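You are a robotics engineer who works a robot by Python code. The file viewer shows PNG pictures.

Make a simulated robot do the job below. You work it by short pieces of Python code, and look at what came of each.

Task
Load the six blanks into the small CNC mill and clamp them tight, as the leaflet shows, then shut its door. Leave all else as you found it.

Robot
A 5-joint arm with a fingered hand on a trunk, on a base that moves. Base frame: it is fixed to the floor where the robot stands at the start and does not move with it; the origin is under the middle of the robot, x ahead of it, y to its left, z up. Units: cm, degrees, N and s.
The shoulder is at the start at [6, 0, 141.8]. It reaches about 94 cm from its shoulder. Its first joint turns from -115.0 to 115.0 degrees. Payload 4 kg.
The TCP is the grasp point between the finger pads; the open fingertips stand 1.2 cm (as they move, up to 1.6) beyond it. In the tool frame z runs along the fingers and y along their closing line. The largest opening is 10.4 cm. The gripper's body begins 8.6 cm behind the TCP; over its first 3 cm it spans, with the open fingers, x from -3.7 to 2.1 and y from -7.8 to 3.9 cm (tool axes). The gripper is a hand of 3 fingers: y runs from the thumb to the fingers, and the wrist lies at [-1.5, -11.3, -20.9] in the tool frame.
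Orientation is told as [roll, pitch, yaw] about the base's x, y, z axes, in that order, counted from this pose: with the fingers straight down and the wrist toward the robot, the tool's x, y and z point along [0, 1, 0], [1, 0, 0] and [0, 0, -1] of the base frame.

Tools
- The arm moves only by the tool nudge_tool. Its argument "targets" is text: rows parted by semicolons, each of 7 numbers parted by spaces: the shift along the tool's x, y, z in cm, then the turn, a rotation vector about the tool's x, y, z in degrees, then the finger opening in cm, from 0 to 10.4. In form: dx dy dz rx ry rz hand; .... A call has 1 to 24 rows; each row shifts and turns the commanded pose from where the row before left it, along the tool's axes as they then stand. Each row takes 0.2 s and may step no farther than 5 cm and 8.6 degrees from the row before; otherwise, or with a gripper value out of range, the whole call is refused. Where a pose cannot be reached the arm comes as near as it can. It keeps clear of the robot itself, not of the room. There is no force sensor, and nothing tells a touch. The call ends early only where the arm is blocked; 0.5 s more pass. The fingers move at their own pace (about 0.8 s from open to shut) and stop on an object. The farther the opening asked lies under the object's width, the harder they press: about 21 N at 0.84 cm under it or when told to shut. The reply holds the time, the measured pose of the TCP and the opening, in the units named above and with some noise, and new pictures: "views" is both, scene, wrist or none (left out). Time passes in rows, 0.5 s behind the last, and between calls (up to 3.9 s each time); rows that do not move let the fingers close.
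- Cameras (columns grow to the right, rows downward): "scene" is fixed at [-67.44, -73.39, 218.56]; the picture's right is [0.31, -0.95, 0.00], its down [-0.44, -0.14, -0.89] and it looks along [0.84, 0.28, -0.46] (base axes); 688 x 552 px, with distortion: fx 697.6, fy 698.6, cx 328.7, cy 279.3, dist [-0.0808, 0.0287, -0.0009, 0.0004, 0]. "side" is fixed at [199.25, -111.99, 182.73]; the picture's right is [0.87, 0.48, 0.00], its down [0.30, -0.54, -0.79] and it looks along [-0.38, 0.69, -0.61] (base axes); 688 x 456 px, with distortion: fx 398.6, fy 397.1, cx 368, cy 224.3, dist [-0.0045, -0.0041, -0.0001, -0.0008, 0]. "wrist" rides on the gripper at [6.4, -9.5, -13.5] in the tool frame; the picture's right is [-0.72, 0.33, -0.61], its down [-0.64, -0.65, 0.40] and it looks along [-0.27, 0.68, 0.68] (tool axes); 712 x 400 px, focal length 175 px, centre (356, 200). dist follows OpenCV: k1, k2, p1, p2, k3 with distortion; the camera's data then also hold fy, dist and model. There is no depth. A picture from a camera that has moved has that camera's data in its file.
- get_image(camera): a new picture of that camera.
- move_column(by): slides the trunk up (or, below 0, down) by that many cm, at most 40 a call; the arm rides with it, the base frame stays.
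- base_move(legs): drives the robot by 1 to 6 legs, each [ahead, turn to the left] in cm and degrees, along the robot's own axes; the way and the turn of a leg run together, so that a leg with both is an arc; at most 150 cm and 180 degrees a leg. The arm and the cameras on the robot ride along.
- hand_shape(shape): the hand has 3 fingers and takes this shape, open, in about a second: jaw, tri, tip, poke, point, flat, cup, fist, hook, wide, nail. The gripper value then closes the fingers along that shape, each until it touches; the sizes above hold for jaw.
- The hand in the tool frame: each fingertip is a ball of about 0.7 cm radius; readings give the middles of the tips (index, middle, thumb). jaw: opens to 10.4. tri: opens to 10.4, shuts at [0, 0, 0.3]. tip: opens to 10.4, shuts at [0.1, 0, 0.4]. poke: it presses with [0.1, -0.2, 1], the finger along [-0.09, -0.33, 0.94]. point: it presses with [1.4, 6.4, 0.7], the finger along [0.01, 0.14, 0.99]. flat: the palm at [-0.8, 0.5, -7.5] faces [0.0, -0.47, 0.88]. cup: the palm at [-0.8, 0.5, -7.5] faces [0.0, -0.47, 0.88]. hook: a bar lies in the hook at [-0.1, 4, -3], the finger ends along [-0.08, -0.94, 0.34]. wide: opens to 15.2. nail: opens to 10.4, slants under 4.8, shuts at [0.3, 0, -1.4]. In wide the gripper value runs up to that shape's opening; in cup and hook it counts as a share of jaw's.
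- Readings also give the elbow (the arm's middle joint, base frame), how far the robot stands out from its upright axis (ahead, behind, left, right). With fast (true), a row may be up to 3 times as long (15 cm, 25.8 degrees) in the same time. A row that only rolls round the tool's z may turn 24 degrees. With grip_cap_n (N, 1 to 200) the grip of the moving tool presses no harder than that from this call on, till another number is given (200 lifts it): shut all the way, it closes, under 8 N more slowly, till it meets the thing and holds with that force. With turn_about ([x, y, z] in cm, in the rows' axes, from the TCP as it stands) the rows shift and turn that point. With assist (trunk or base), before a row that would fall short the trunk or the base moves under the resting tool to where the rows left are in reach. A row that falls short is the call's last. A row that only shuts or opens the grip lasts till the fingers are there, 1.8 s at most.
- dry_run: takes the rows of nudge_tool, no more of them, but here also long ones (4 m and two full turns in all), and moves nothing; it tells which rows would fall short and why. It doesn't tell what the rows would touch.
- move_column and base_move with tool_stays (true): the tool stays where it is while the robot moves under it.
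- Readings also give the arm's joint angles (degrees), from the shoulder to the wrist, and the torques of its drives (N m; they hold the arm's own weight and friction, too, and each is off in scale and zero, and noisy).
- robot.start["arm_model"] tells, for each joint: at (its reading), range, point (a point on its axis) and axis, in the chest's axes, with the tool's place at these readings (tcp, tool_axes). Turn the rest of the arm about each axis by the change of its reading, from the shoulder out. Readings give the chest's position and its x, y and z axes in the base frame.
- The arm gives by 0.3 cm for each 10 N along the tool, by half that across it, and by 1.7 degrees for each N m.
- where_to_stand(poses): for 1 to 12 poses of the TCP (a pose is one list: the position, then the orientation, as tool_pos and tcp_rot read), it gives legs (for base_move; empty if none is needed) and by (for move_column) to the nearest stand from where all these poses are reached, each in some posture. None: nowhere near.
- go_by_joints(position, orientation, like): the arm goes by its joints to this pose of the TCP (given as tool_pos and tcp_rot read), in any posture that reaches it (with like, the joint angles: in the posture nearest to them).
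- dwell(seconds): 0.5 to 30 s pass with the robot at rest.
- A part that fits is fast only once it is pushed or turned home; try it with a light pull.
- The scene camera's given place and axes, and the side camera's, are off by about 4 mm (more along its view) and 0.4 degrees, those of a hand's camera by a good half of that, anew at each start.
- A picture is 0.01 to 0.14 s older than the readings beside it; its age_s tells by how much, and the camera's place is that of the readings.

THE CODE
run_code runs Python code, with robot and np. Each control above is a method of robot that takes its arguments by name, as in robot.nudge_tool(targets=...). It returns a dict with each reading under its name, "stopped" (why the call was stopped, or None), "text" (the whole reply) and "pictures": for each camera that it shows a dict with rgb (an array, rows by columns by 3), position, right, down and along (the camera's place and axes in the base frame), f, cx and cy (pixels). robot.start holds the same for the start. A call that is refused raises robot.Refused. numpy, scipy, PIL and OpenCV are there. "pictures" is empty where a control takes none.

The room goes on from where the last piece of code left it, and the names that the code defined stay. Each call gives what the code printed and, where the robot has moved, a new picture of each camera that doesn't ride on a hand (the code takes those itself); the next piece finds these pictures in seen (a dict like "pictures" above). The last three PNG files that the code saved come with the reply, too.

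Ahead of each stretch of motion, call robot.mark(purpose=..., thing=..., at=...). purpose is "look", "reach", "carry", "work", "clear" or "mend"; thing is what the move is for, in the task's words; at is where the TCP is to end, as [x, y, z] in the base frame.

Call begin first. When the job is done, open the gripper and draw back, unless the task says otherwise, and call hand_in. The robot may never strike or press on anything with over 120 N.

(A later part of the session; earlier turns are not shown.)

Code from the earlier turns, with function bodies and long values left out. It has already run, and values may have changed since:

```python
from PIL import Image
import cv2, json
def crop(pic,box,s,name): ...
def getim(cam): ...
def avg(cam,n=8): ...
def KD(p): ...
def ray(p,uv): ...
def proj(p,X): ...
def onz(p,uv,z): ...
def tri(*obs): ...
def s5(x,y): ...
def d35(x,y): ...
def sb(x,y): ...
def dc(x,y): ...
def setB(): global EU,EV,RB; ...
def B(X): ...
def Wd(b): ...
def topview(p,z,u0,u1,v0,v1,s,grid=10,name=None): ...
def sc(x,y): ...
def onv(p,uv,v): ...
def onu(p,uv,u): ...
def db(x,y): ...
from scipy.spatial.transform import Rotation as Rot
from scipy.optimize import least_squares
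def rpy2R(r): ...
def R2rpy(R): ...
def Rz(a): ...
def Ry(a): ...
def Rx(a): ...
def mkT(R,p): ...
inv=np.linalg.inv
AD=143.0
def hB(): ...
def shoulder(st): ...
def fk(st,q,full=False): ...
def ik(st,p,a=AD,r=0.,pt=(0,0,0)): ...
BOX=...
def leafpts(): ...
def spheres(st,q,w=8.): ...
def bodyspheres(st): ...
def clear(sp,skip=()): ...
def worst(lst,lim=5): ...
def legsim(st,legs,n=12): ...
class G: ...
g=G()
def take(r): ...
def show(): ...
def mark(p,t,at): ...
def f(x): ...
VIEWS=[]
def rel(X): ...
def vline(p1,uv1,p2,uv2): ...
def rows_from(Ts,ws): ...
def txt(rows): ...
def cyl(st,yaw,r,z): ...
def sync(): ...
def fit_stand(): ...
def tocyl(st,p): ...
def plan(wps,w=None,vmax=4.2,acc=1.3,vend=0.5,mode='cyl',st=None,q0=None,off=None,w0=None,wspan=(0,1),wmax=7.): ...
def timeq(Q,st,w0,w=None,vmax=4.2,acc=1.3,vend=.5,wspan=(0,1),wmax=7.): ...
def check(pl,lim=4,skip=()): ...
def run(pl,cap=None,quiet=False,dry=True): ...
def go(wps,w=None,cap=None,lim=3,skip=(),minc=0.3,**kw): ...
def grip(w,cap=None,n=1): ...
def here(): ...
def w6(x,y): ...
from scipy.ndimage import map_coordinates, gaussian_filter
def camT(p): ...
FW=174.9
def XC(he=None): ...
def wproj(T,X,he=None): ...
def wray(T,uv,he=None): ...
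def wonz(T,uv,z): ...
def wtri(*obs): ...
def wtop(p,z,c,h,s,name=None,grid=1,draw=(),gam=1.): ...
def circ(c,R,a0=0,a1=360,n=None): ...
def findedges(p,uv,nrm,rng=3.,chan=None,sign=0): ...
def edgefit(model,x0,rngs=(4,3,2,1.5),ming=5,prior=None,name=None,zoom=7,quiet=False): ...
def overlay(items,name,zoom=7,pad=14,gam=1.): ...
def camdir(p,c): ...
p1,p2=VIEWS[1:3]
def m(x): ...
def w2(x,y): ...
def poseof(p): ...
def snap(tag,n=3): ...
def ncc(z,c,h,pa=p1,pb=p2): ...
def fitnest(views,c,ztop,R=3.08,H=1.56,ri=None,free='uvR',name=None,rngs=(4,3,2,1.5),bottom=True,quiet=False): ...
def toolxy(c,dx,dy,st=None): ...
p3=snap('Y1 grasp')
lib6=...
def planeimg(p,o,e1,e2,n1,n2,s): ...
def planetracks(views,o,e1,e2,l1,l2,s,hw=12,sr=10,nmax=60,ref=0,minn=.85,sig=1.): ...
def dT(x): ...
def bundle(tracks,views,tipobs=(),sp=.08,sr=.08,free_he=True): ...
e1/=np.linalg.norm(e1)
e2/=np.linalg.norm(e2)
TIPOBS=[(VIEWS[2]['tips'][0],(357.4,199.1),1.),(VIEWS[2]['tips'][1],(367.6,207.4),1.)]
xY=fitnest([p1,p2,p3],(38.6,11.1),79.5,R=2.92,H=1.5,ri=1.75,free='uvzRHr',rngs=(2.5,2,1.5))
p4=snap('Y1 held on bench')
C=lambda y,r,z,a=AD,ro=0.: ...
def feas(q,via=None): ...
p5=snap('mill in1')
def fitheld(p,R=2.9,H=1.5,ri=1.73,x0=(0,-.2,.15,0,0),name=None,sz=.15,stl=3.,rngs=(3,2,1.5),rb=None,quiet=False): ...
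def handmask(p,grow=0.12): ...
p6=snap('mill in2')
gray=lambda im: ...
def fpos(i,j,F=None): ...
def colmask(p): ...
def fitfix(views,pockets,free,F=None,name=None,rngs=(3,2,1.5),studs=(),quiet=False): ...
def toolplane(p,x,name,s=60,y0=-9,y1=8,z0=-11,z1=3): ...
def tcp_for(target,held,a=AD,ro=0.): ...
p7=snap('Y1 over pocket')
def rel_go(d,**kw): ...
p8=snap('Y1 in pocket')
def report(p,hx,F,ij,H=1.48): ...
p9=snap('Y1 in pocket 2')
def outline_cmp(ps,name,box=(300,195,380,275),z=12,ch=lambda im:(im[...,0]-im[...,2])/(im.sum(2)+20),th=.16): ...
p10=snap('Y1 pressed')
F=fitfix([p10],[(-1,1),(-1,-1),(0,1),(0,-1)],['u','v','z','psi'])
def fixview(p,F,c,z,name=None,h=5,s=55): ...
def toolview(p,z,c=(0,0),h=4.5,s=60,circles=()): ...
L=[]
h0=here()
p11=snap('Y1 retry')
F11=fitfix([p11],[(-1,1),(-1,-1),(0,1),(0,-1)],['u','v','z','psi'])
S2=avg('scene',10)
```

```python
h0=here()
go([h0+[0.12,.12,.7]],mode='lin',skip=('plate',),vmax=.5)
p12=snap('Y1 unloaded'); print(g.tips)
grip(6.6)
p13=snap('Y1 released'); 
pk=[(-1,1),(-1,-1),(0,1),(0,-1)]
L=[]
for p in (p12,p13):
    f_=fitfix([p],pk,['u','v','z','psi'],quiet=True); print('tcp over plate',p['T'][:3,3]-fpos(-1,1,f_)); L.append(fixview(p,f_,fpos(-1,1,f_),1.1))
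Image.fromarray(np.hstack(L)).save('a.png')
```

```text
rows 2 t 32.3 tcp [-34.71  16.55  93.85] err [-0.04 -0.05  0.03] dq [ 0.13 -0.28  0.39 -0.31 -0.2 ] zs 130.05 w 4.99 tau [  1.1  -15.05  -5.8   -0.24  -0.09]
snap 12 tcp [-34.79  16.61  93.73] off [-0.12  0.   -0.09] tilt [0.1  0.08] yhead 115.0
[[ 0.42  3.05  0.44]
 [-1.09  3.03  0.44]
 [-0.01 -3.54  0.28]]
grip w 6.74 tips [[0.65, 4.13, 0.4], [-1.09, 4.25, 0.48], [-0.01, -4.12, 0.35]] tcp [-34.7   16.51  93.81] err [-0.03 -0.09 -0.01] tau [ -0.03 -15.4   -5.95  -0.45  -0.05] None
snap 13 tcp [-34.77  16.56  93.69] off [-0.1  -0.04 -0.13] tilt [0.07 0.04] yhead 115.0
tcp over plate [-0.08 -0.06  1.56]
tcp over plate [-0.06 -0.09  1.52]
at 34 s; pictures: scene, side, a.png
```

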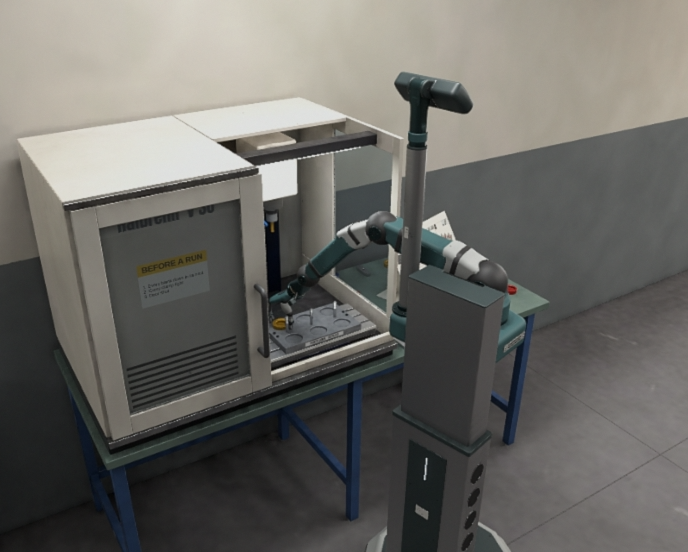

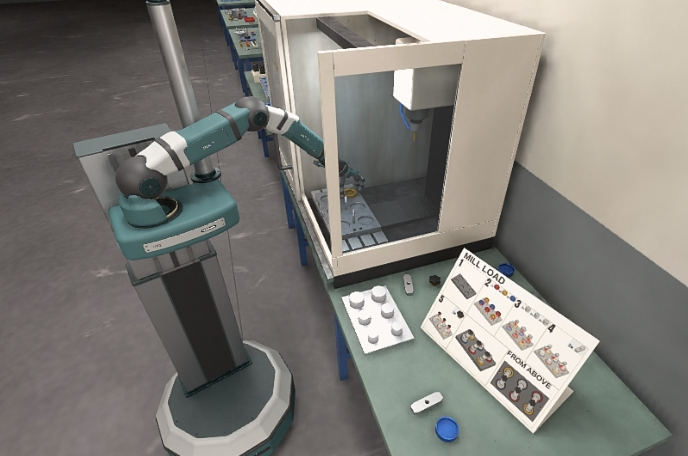

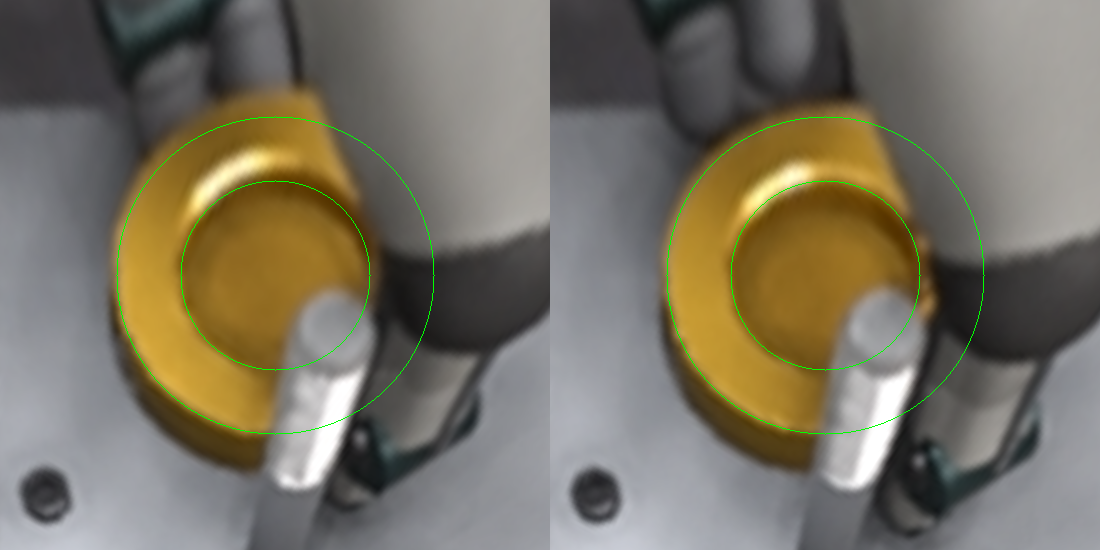

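```python
mark('clear','yellow nest',[-33,13,101])
h0=here()
go([h0+[0.15,.1,3],h0+[.2,.1,7]],w=6.8,skip=('plate',),vmax=2.5)
p14=snap('Y1 above')
F14=fitfix([p14],pk,['u','v','z','psi']); c=fpos(-1,1,F14)
def fitseat(p,F,ij,R=2.9,ri=1.73,h0=1.15,name=None,fixxy=True,extra=None):
    c=fpos(*ij,F); ex=np.zeros((400,712),np.uint8)
    for i in (-1,0,1):
        for z in np.linspace(0,6.3,25):
            X=fpos(i,0,F)+[0,0,z]; d=(inv(p['T']@XC())@[*X,1])[2]
            if d>2: cv2.circle(ex,tuple(np.round(wproj(p['T'],X)[0]).astype(int).tolist()),int(FW*.55/d+2),1,-1)
    def m(x):
        Rm=Rot.from_rotvec([x[3],x[4],0],degrees=True).as_matrix(); o=[(p,circ([0,0,0],R)@Rm.T+c+x[:3],dict(excl=ex>0))]
        if ri: o.append((p,circ([0,0,0],ri)@Rm.T+c+x[:3],dict(rng=1.5,excl=ex>0)))
        return o
    return edgefit(m,[0,0,h0,0,0],rngs=(3,2,1.5),name=name,zoom=12,prior=lambda x:np.array([x[0]/.05,x[1]/.05,x[3]/4,x[4]/4])*.4)
fitseat(p14,F14,(-1,1),name='a.png')
Image.fromarray(fixview(p14,F14,c,1.1,s=90)).save('b.png')
S2=avg('scene',10); crop((255*(S2['rgb']/255.)**.7).astype(np.uint8),(262,295,312,340),20,'c.png')
```

```text
rows 5 t 35.1 tcp [-34.56  16.63 100.77] err [-0.09 -0.07 -0.05] dq [ 0.16 -0.15  0.26 -0.31 -0.4 ] zs 130.07 w 6.77 tau [ -0.34 -15.44  -7.02  -0.62   0.01]
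snap 14 tcp [-34.62  16.71 100.67] off [-0.15  0.01 -0.14] tilt [0.13 0.14] yhead 115.0
fit [-25.1   12.05  92.13   0.63] sd [0.01 0.01 0.02 0.05] n [7, 60, 46, 28] med 0.08
fit [-0.   -0.24  1.67  1.19  1.64] sd [0.01 0.07 0.13 1.03 1.07] n [45, 60] med 0.23
at 35 s; pictures: scene, side, a.png, b.png, c.png
```

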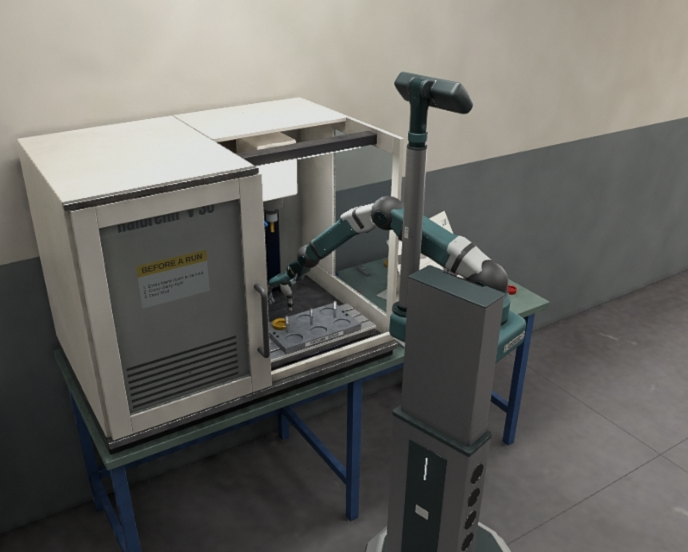

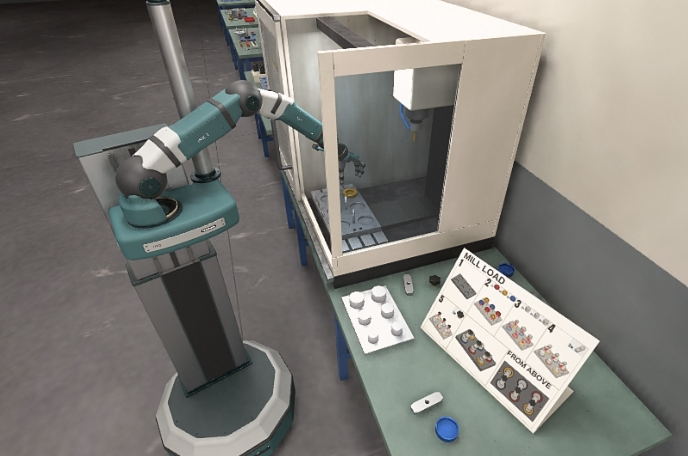

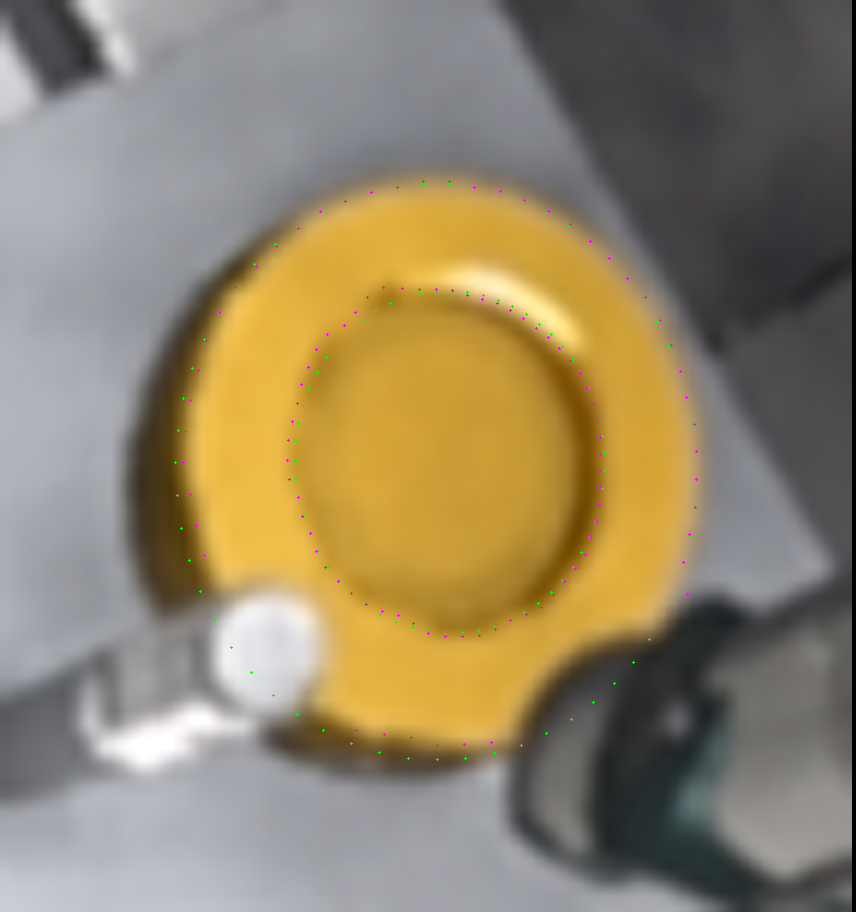

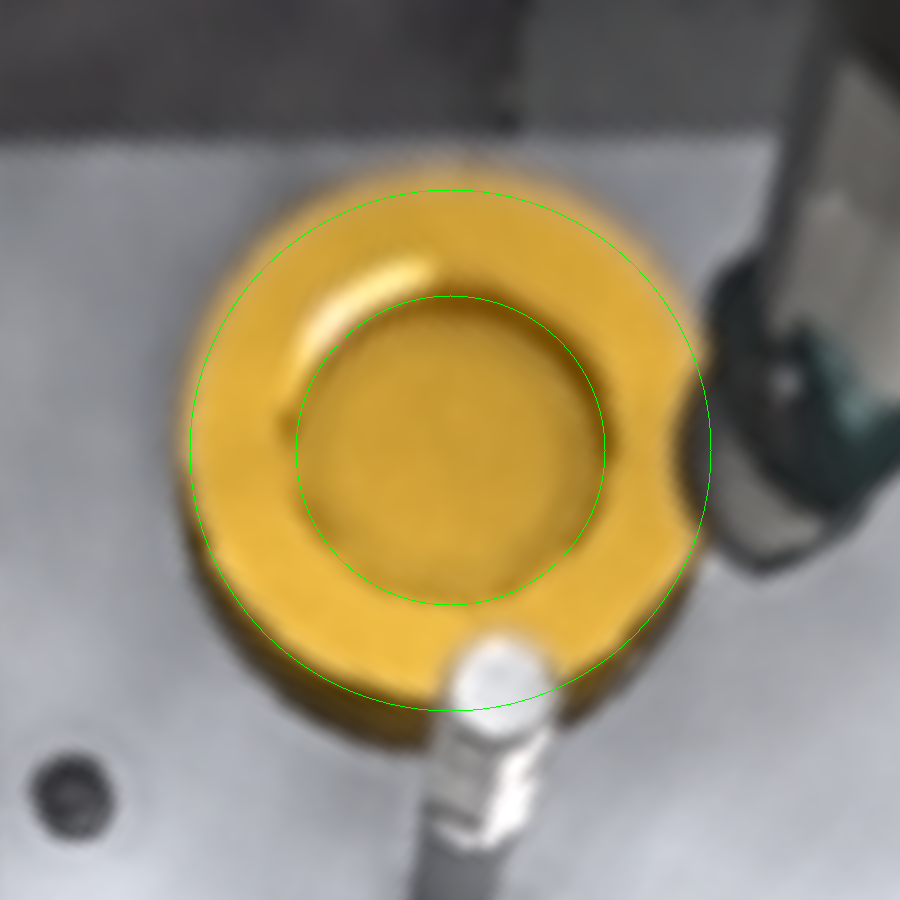

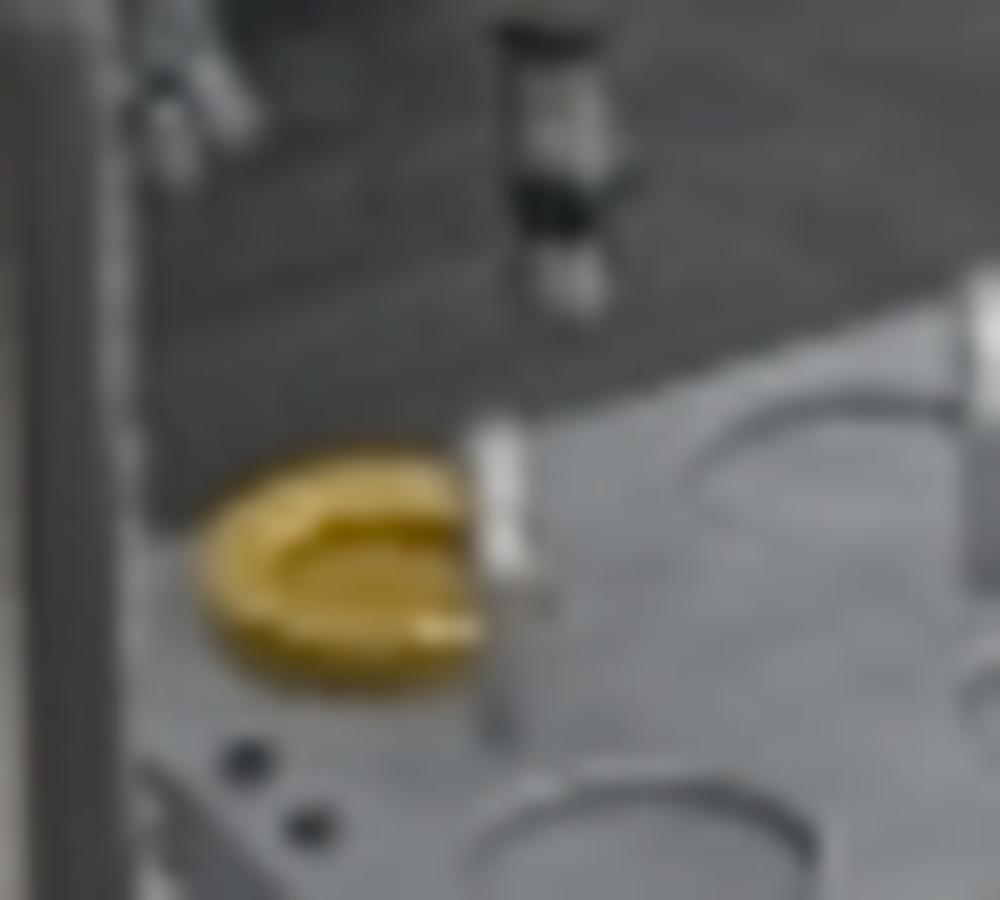

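```python
def blob(p,X,rad=.6,dark=True,s=30):
    im=wtop(p,X[2],X[:2],rad*2,s,grid=0).astype(float).mean(2); im=gaussian_filter(im,.1*s)-gaussian_filter(im,.6*s); im=-im if dark else im
    n=im.shape[0]; yy,xx=np.mgrid[:n,:im.shape[1]]; im[np.hypot(xx-n/2,yy-n/2)>rad*1.3*s]=0; w=np.maximum(im-im.max()*.45,0)
    return wproj(p['T'],[X[0]-2*rad+(w*xx).sum()/w.sum()/s,X[1]+2*rad-(w*yy).sum()/w.sum()/s,X[2]])[0]
vs=[p1,p2,p3,p4]
sp=[]
for X,vv in (([25,19.85,77.9],vs),([21.2,26.6,77.9],vs[1:])):
    sp.append((np.array(X),[(v,blob(v,X)) for v in vv]))
tl=planetracks([p2,p1,p3,p4,VIEWS[0]],np.array([27,20.5,78])-2*e1-2*e2,e1,e2,46,34,7,hw=11,sr=8,sig=1.3)
he2,Ts,Pp,sd=bundle(sp+tl,VIEWS[:5],TIPOBS)
print(Pp[:2],sd[:2])
Image.fromarray(np.hstack([wtop(v,77.9,(23,23),5,40,grid=1) for v in vs])).save('a.png')
```

```text
he [ 0.18 -0.02 -0.01  0.11 -0.19 -0.06] sd [0.09 0.09 0.22 0.13 0.13 0.19] med px 0.04 258
[[ 0.05 -0.02 -0.01  0.02  0.02 -0.04]
 [-0.03  0.01  0.05  0.05 -0.01 -0.02]
 [ 0.1   0.02  0.01 -0.02 -0.03 -0.03]
 [-0.02  0.01 -0.03 -0.05  0.    0.06]
 [-0.1  -0.01 -0.03  0.01  0.02 -0.  ]]
[[24.96 19.79 77.82]
 [21.07 26.63 77.85]] [[0.16 0.14 0.2 ]
 [0.18 0.21 0.22]]
at 35 s; pictures: a.png
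```

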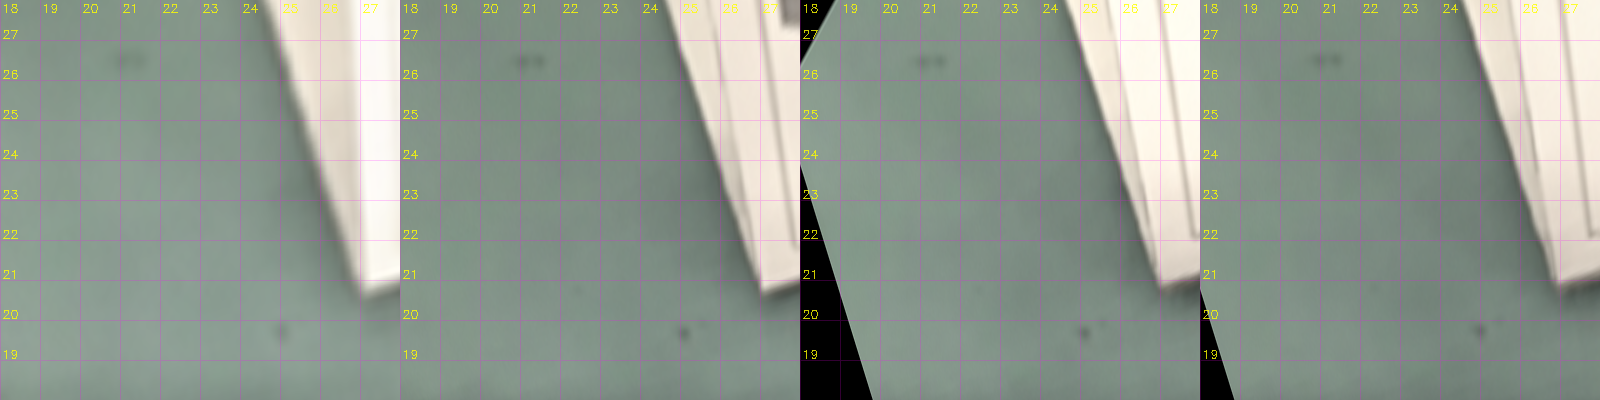

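```python
import inspect
src=lib6[lib6.index('def bundle'):].replace("free_he=True):","free_he=True,extra=None):").replace("        return np.concatenate(r)","        if extra is not None: r.append(extra(he,Pp,x[6:6+6*nv].reshape(-1,6)))\n        return np.concatenate(r)")
exec(src)
he3,Ts,Pp,sd=bundle(sp+tl,VIEWS[:5],TIPOBS,extra=lambda he,Pp,d:np.array([(Pp[:2,2].mean()-78.08)/.08]))
print(Pp[:2]); HE=he3.copy(); ZB=float(Pp[:2,2].mean())
for v,T in zip(VIEWS[:5],Ts): v.setdefault('T0',v['T']); v['T']=T
for v in VIEWS: v.pop('mask',None)
print('cam',XC()[:3,3])
xY=fitnest([p1,p2,p3],(38.7,11.2),79.7,R=2.92,H=1.5,ri=1.75,free='uvzRHr',rngs=(2.5,2,1.5))
xY=fitnest([p2,p3],(38.7,11.2),ZB+1.7,R=2.92,H=1.5,ri=1.75,free='uvRHr',rngs=(2.5,2,1.5)); RN,RIY=xY[3],xY[5]
x4=fitnest([p4],xY,ZB+1.7,R=RN,H=1.5,ri=RIY,free='uv',rngs=(2.5,2,1.5)); h4=(inv(p4['T'])@[*x4[:3],1])[:3]; print('held',h4)
FX=fitfix([p5,p6,p7,p14],pk,['u','v','z','psi','su','sv','R']); FX['hs']=6.3
for p in (p7,p8,p10,p11,p13,p14):
    f_=fitfix([p],pk,['u','v','z','psi'],quiet=True); print(p['tag'],[round(f_[k],2) for k in ('u','v','z')],'tcp-c',p['T'][:3,3]-fpos(-1,1,f_),'held-c',(p['T']@[*h4,1])[:3]-fpos(-1,1,f_))
    if p is p13 or p is p14:
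        for h_ in (1.2,):
            x=fitnest([p],fpos(-1,1,f_),f_['z']+h_,R=RN,ri=RIY,free='uvR',bottom=False,quiet=True); print('  seated at',h_,x[:2]-fpos(-1,1,f_)[:2],x[3])
```

```text
he [ 0.19 -0.04 -0.14  0.13 -0.19  0.03] sd [0.09 0.09 0.18 0.13 0.13 0.18] med px 0.04 258
[[ 0.05 -0.01 -0.02  0.01  0.03 -0.03]
 [-0.04  0.01  0.06  0.05 -0.01 -0.02]
 [ 0.1   0.02  0.01 -0.02 -0.04 -0.03]
 [-0.01  0.01 -0.04 -0.05  0.02  0.06]
 [-0.09 -0.01 -0.04  0.01  0.03 -0.  ]]
[[24.9  19.73 78.02]
 [21.04 26.52 78.07]]
cam [  6.34  -9.53 -13.75]
fit [38.57 11.19 79.78  2.89  1.49  1.74] sd [0.03 0.02 0.05 0.01 0.03 0.01] n [60, 21, 60, 47, 18, 60, 36, 16, 46] med 0.17
fit [38.6  11.21  2.9   1.52  1.74] sd [0.01 0.01 0.01 0.03 0.01] n [47, 18, 60, 36, 16, 47] med 0.20
fit [38.45 11.08] sd [0.01 0.01] n [22, 14, 49] med 0.18
held [ 0.02 -0.26  0.09]
fit [-25.14  11.9   92.35   0.48   9.66   4.73   3.1 ] sd [0.01 0.01 0.02 0.04 0.01 0.01 0.  ] n [43, 60, 21, 31, 38, 60, 57, 28, 19, 60, 47, 16, 5, 60, 48, 28] med 0.21
Y1 over pocket [-25.17, 11.93, 92.46] tcp-c [-0.02  0.47  2.36] held-c [0.07 0.22 2.27]
Y1 in pocket [-25.06, 11.83, 92.35] tcp-c [-0.11  0.5   1.37] held-c [-0.02  0.25  1.29]
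Y1 pressed [-25.03, 11.88, 92.51] tcp-c [-0.18  0.4   1.36] held-c [-0.08  0.15  1.27]
Y1 retry [-25.16, 11.84, 92.47] tcp-c [-0.19  0.12  1.36] held-c [-0.1  -0.12  1.27]
Y1 released [-25.02, 11.84, 92.36] tcp-c [-0.06  0.07  1.33] held-c [ 0.03 -0.17  1.24]
  seated at 1.2 [ 0.01 -0.1 ] 2.8898049613638292
Y1 above [-25.14, 11.87, 92.32] tcp-c [0.23 0.21 8.36] held-c [ 0.32 -0.04  8.27]
  seated at 1.2 [0.   0.06] 2.932969419291167
at 35 s; pictures: none, as the robot has not moved
```

```python
lib7=r'''
ZTN=79.75
BOX['plate']=(-46,-4,2,22,77,92.35)
def C(y,r,z,a=AD,ro=0.): return (*cyl(g.sc,y,r,z),a,ro)
def CH(hd,r,z,a=AD,ro=0.): return C(hd-g.sc[2],r,z,a,ro)
def restand():
    p=getim('wrist'); T=poseof(p); s=g.st.copy()
    F=fk(s,g.qc); dy=np.degrees(np.arctan2(*(T[1::-1,0]))-np.arctan2(*(F[1::-1,0]))); s[2]+=.3*((dy+180)%360-180)
    F=fk(s,g.qc); d=.4*(T[:3,3]-F[:3,3])+.3*(g.T[:3,3]-F[:3,3]); s[:2]+=d[:2]; g.sc=s; g.off=np.array([0,0,-.05]); print('stand',g.sc,'shoulder',shoulder(s),'d',d,'dq',g.q-g.qc)
def drive(legs,minc=2.,lim=8,**kw):
    legs=[[round(float(a),1),round(float(b),1)] for a,b in legs]
    c=worst([clear(spheres(s,g.qc,max(g.wc,4))+bodyspheres(s)) for s in legsim(g.sc,legs)],lim); print('legs',legs,'near',c)
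    if any(v[0]<minc for v in c.values()): raise RuntimeError('too near')
    r=robot.base_move(legs=legs,**kw); take(r)
    if r['stopped']: print(r['text'])
    restand()
def column(by):
    r=robot.move_column(by=round(float(by),1)); take(r); g.sc[3]=g.st[3]; print('zs',g.sc[3],r['stopped'],'dq',g.q-g.qc)
def center_for(sh,h): return np.array([sh[0]-6*np.cos(np.radians(h)),sh[1]-6*np.sin(np.radians(h)),h])
def solve_legs(fn,x0,goal,st=None):
    st=g.sc if st is None else st
    s=least_squares(lambda x:legsim(st,fn(x),4)[-1][:3]-goal,x0); assert s.cost<1e-3,s; return fn(s.x)
def bodyspheres(st):
    out=[];R=Rz(st[2]);c=np.array([st[0],st[1],0.])
    for a in np.arange(0,360,10): out.append(('base',c+R@[29.6*np.cos(np.radians(a)),29.6*np.sin(np.radians(a)),15],3))
    for x in (-18,-10,-3):
        for y in np.linspace(-12.5,12.5,6): out.append(('col',c+R@[x,y,75],2))
    for x in (-6,2,9,16):
        for y in np.linspace(-10,22,7): out.append(('chest',c+R@[x,y,st[3]-16],5))
    for z in (0,20,40): out.append(('mast',c+R@[-7,19,st[3]+z],4))
    return out
'''
exec(lib7)
goal=center_for((22,-42),75); stR=np.array([*goal,124])
for p in [(*fpos(-1,-1)[:2],93.6),(*fpos(-1,-1)[:2],102),(*fpos(0,-1)[:2],93.6),(*fpos(0,-1)[:2],102),(59.5,12.5,79.7),(72.3,12.3,79.7)]:
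    q=ik(stR,p);print(np.array(p),q,worst([clear(spheres(stR,q,7),('plate','bench'))],6))
mark('reach','blue nest',[59.5,12.5,79.8])
g.off=np.array([-.12,.03,-.12])
pl=plan([C(99,62,103),C(92,47,103),C(72,38.5,101),C(30,39,98),C(-18,42,96)],w=8.2); print(len(pl['ws']),check(pl,6))
run(pl)
legs=solve_legs(lambda x:[[x[0],x[1]],[0,x[2]]],[30,-20,80],goal)
drive(legs); column(124-g.sc[3])
```

```text
[-34.76   7.09  93.6 ] [-63.    68.99  57.69  16.32   0.  ] {}
[-34.76   7.09 102.  ] [-63.    60.02  60.58  22.4    0.  ] {}
[-25.1    7.17  93.6 ] [-57.5   57.86  81.32   3.81   0.  ] {'post': (5.1, 'fore', 0)}
[-25.1    7.17 102.  ] [-57.5   48.32  83.56  11.13   0.  ] {'post': (5.0, 'fore', 0)}
[59.5 12.5 79.7] [20.83 74.7  75.08 -6.78  0.  ] {}
[72.3 12.3 79.7] [28.97 87.25 45.46 10.29  0.  ] {}
29 {'post': (2.7, 'fing', 10), 'rwall': (3.6, 'fing', 10)}
rows 29 t 42.5 tcp [ 38.93 -49.62  95.93] err [-0.01 -0.02 -0.19] dq [-0.07 -0.01 -0.19  0.2   0.1 ] zs 130.03 w 8.27 tau [ -0.2  -10.    -1.38  -0.78  -0.04]
legs [[29.6, -25.1], [0.0, 84.7]] near {}
stand [ 20.41 -47.95  74.81 130.17] shoulder [ 21.98 -42.16 130.17] d [ 0.   0.2 -0.1] dq [-0.07  0.09 -0.29  0.1   0.1 ]
zs 124.01 None dq [-0.07  0.19 -0.29  0.1   0.1 ]
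at 49 s; pictures: scene, side
```

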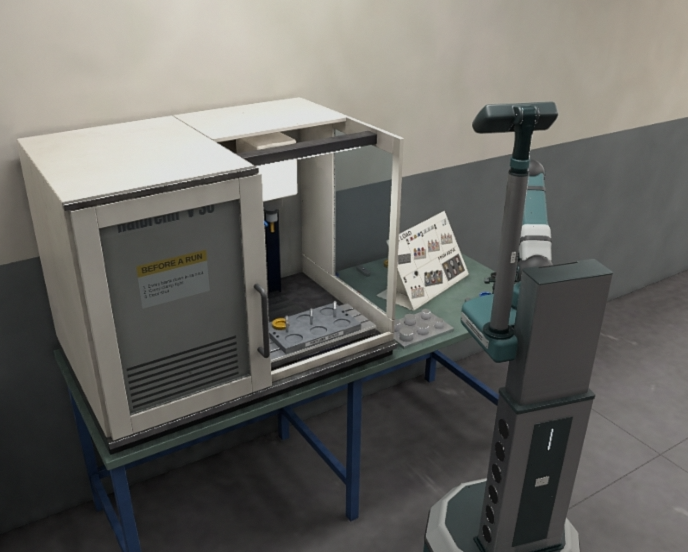

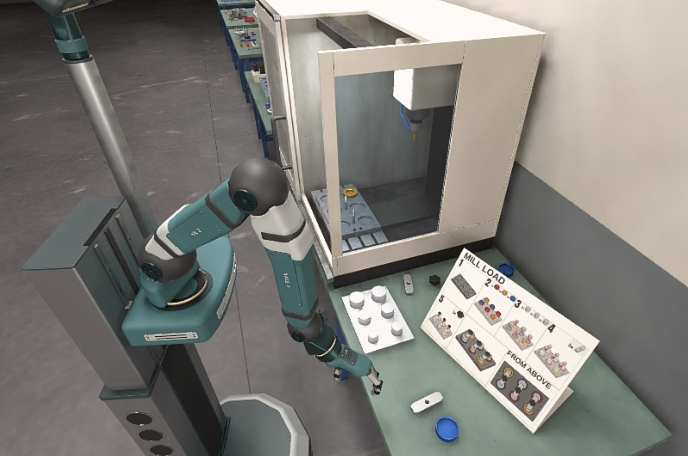

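```python
def snap(tag,n=3,free=True):
    p=avg('wrist',n); p['tag']=tag; p['Tr']=g.T.copy(); p['Tp']=poseof(p); p['q']=g.q.copy(); p['st']=g.st.copy(); p['tips']=g.tips.copy(); p['qc']=g.qc.copy(); p['sc']=g.sc.copy(); VIEWS.append(p)
    Tc=fk(g.sc,g.qc); p['Tc']=Tc; T=p['Tp'].copy()
    T[:3,3]=.65*T[:3,3]+.35*(g.T[:3,3]+Tc[:3,:3]@[.05,.08,0])
    if free: T[2,3]=.65*T[2,3]+.35*(Tc[2,3]-.06)
    p['T']=T; g.off=T[:3,3]-Tc[:3,3]
    print('snap',len(VIEWS)-1,tag,'tcp',T[:3,3],'off',g.off,'(z pic %.2f read %.2f cmd %.2f)'%(p['Tp'][2,3],g.T[2,3],Tc[2,3]),'tilt',T[:2,2]*57.3,'yhead %.1f'%np.degrees(np.arctan2(T[1,1],T[0,1]))); return p
print(np.mean([(inv(v['Tr'])@poseof(v))[:3,3] for v in VIEWS],0))
def colblob(p,col,near,z,rad=5):
    im=wtop(p,z,near,rad+4,8,grid=0); hsv=cv2.cvtColor(im,cv2.COLOR_RGB2HSV).astype(int); h=hsv[...,0]
    m={'blue':(h>100)&(h<125),'red':(h<8)|(h>172),'yellow':(h>14)&(h<32)}[col]&(hsv[...,1]>110)&(hsv[...,2]>35)
    n,lab,stt,cen=cv2.connectedComponentsWithStats(m.astype(np.uint8)); k=1+stt[1:,4].argmax(); c=np.array([near[0]-rad-4+cen[k][0]/8,near[1]+rad+4-cen[k][1]/8])
    o=(p['T']@XC())[:3,3]; return c+(c-o[:2])/(o[2]-z)*.6
p=snap('stand R'); cb=colblob(p,'blue',(59.5,12.5),ZTN); print(cb)
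go([(*(cb-[3,4]),89),(*cb,84)],w=8.0)
pb=snap('B1 above'); cb=colblob(pb,'blue',cb,ZTN)
xb=fitnest([pb],cb,ZTN,R=2.9,H=1.5,ri=2.5,free='uvRr',name='a.png'); crop(pb,(0,0,712,400),2,'b.png')
```

```text
[0.1  0.08 0.01]
snap 15 stand R tcp [45.06 -6.75 89.73] off [ 0.    0.17 -0.22] (z pic 89.60 read 89.75 cmd 89.95) tilt [-0.18  0.  ] yhead 54.8
[58.58 12.68]
rows 10 t 51.9 tcp [58.57 12.59 84.1 ] err [-0.01  0.08 -0.12] dq [-0.12  0.16 -0.16  0.1   0.2 ] zs 124.01 w 8.19 tau [ -0.8  -15.28  -5.66  -0.62   0.05]
snap 16 B1 above tcp [58.61 12.63 84.1 ] off [ 0.03  0.12 -0.12] (z pic 84.05 read 84.10 cmd 84.22) tilt [-0.15 -0.01] yhead 54.8
fit [58.65 12.85  2.69  2.68] sd [0.01 0.01 0.01 0.01] n [54, 21, 55] med 0.24
at 52 s; pictures: scene, side, a.png, b.png
```

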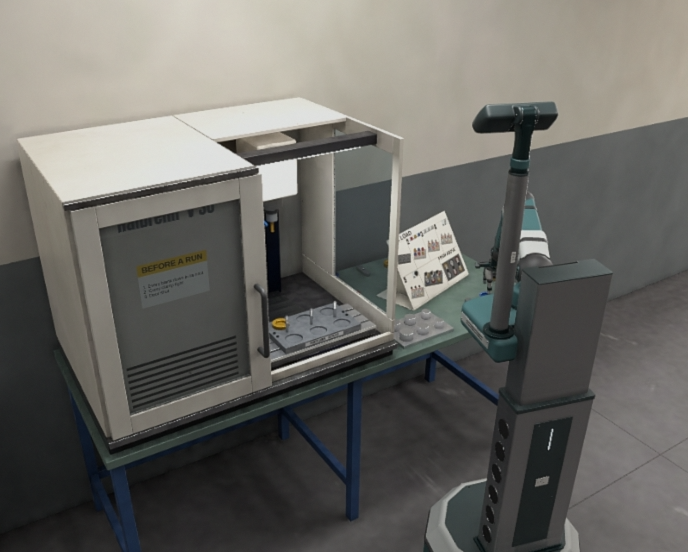

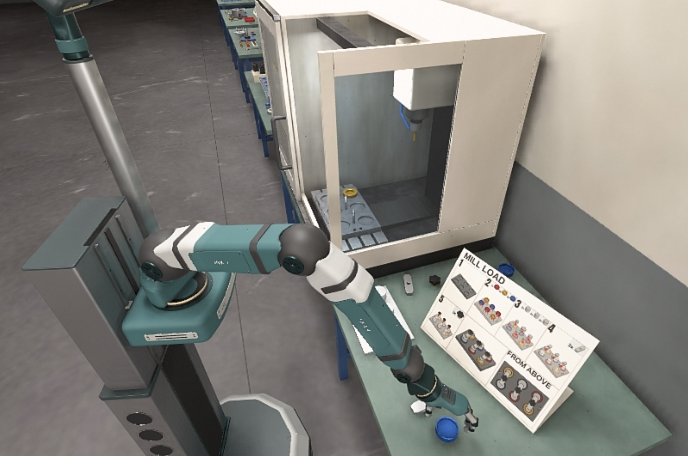

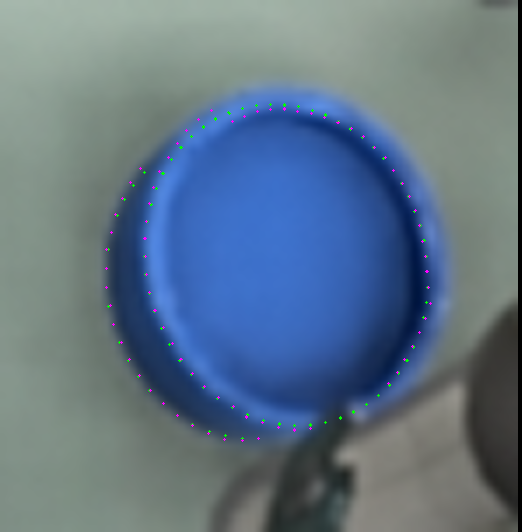

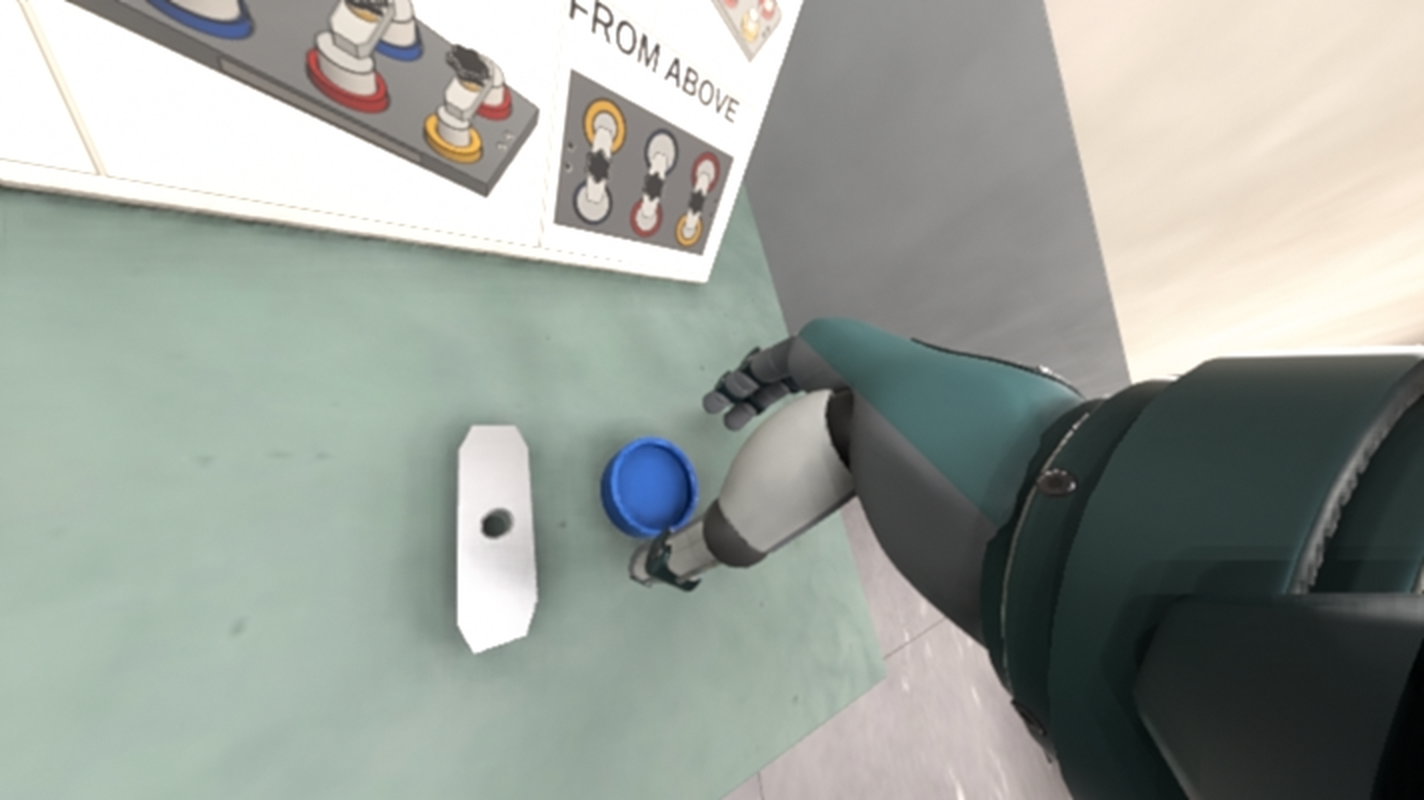

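```python
CHN={'blue':lambda im:im[...,2]-im[...,1]*.5-im[...,0]*.5,'red':lambda im:im[...,0]-im[...,1]*.5-im[...,2]*.5,'yellow':lambda im:im[...,0]*.7+im[...,1]*.3-im[...,2]}
def fitsil(p,col,c,ztop,R=2.92,H=1.55,free='uv',name=None,rngs=(4,3,2),excl=None,quiet=False):
    x0=np.array([c[0],c[1],ztop,R,H]); idx=[i for i,k in enumerate('uvzRH') if k in free]; a=camdir(p,c); o=dict(chan=CHN[col],sign=-1,ming=3)
    if excl is not None: o['excl']=excl
    def m(y):
        x=x0.copy();x[idx]=y
        return [(p,circ(x[:3],x[3],a+80,a+280),o),(p,circ([x[0],x[1],x[2]-x[4]],x[3],a-72,a+72),o)]
    x0[idx]=edgefit(m,x0[idx],rngs=rngs,name=name,quiet=quiet); return x0
for p in (p2,p3,p4): fitsil(p,'yellow',(38.6,11.2),ZTN,free='uvRH'); fitsil(p,'yellow',(38.6,11.2),ZTN)
fitsil(pb,'blue',xb,ZTN,free='uvRH',name='a.png'); xb=fitsil(pb,'blue',xb,ZTN)
wtop(pb,79.2,(51,11),7,60,'b.png');
```

```text
fit [38.62 11.22  2.87  1.53] sd [0.03 0.02 0.02 0.14] n [26, 20] med 0.07
fit [38.66 11.19] sd [0.02 0.02] n [25, 20] med 0.32
fit [38.7  11.23  2.88  1.71] sd [0.04 0.04 0.04 0.15] n [16, 18] med 0.11
fit [38.67 11.2 ] sd [0.01 0.01] n [16, 18] med 0.11
fit [38.64 11.13  2.91  1.78] sd [0.09 0.06 0.05 0.25] n [6, 16] med 0.08
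fit [38.53 11.09] sd [0.01 0.02] n [6, 15] med 0.14
fit [58.96 12.97  2.88  1.69] sd [0.04 0.02 0.03 0.16] n [28, 23] med 0.08
fit [58.93 12.95] sd [0.01 0.02] n [27, 22] med 0.13
at 52 s; pictures: a.png, b.png
```

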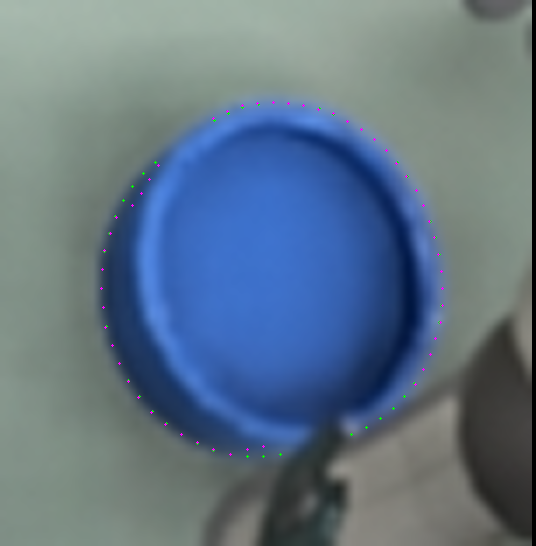

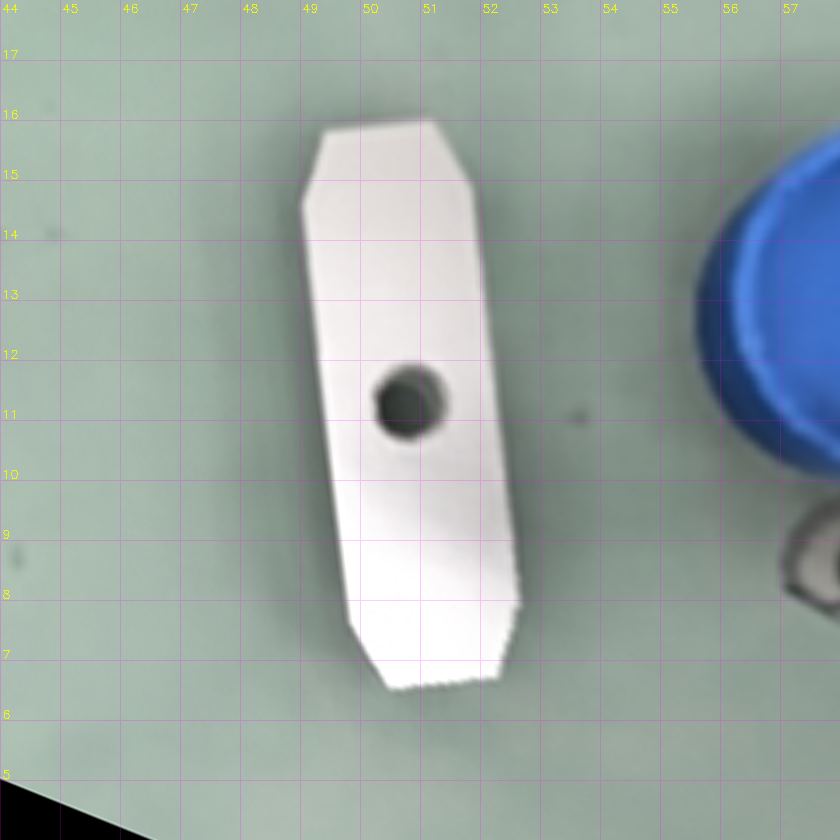

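```python
def tcp_for(target,held,a=AD,ro=0.):
    q=ik(g.sc,np.array(target,float)-g.off,a,ro,pt=held); return fk(g.sc,q)[:3,3]+g.off
RN,HN=2.89,1.7
def grab_nest(col,c,tag,hx=-.2,z=79.78,a=AD,ro=0.):
    t=tcp_for([c[0],c[1],z],(hx,-.25,0),a,ro)
    go([(*(t+[0,0,2]),a,ro),(*t,a,ro)],w=7.0,skip=('bench',),vmax=2.2,wspan=(.5,1))
    grip(4.5,cap=15); p=snap(tag+' held')
    x=fitsil(p,col,c,ZTN,R=RN,H=HN,name='a.png',rngs=(3,2,2)); h=(inv(p['T'])@[*x[:3],1])[:3]; print('held',h,'by tips y',(g.tips[:2,1].mean()+.08+g.tips[2,1])/2)
    return p,h
pbh,held=grab_nest('blue',xb,'B1')
```

```text
rows 4 t 53.2 tcp [58.76 13.36 79.76] err [-0.12  0.21 -0.14] dq [-0.12  0.32 -0.45  0.23  0.4 ] zs 124.01 w 6.69 tau [ -0.28 -15.57  -5.05  -0.8    0.  ]
grip w 5.06 tips [[0.6, 3.3, 0.36], [-1.27, 3.41, 0.42], [0.08, -3.36, 0.35]] tcp [58.77 13.36 79.75] err [-0.11  0.21 -0.15] tau [ -0.44 -15.69  -5.47  -0.64  -0.01] None
snap 17 B1 held tcp [58.82 13.39 79.75] off [-0.06  0.24 -0.15] (z pic 79.67 read 79.75 cmd 79.90) tilt [-0.24  0.07] yhead 54.9
fit [59.17 13.32] sd [0.01 0.02] n [5, 15] med 0.14
held [-0.33  0.15 -0.01] by tips y 0.03750000000000009
at 54 s; pictures: scene, side, a.png
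```

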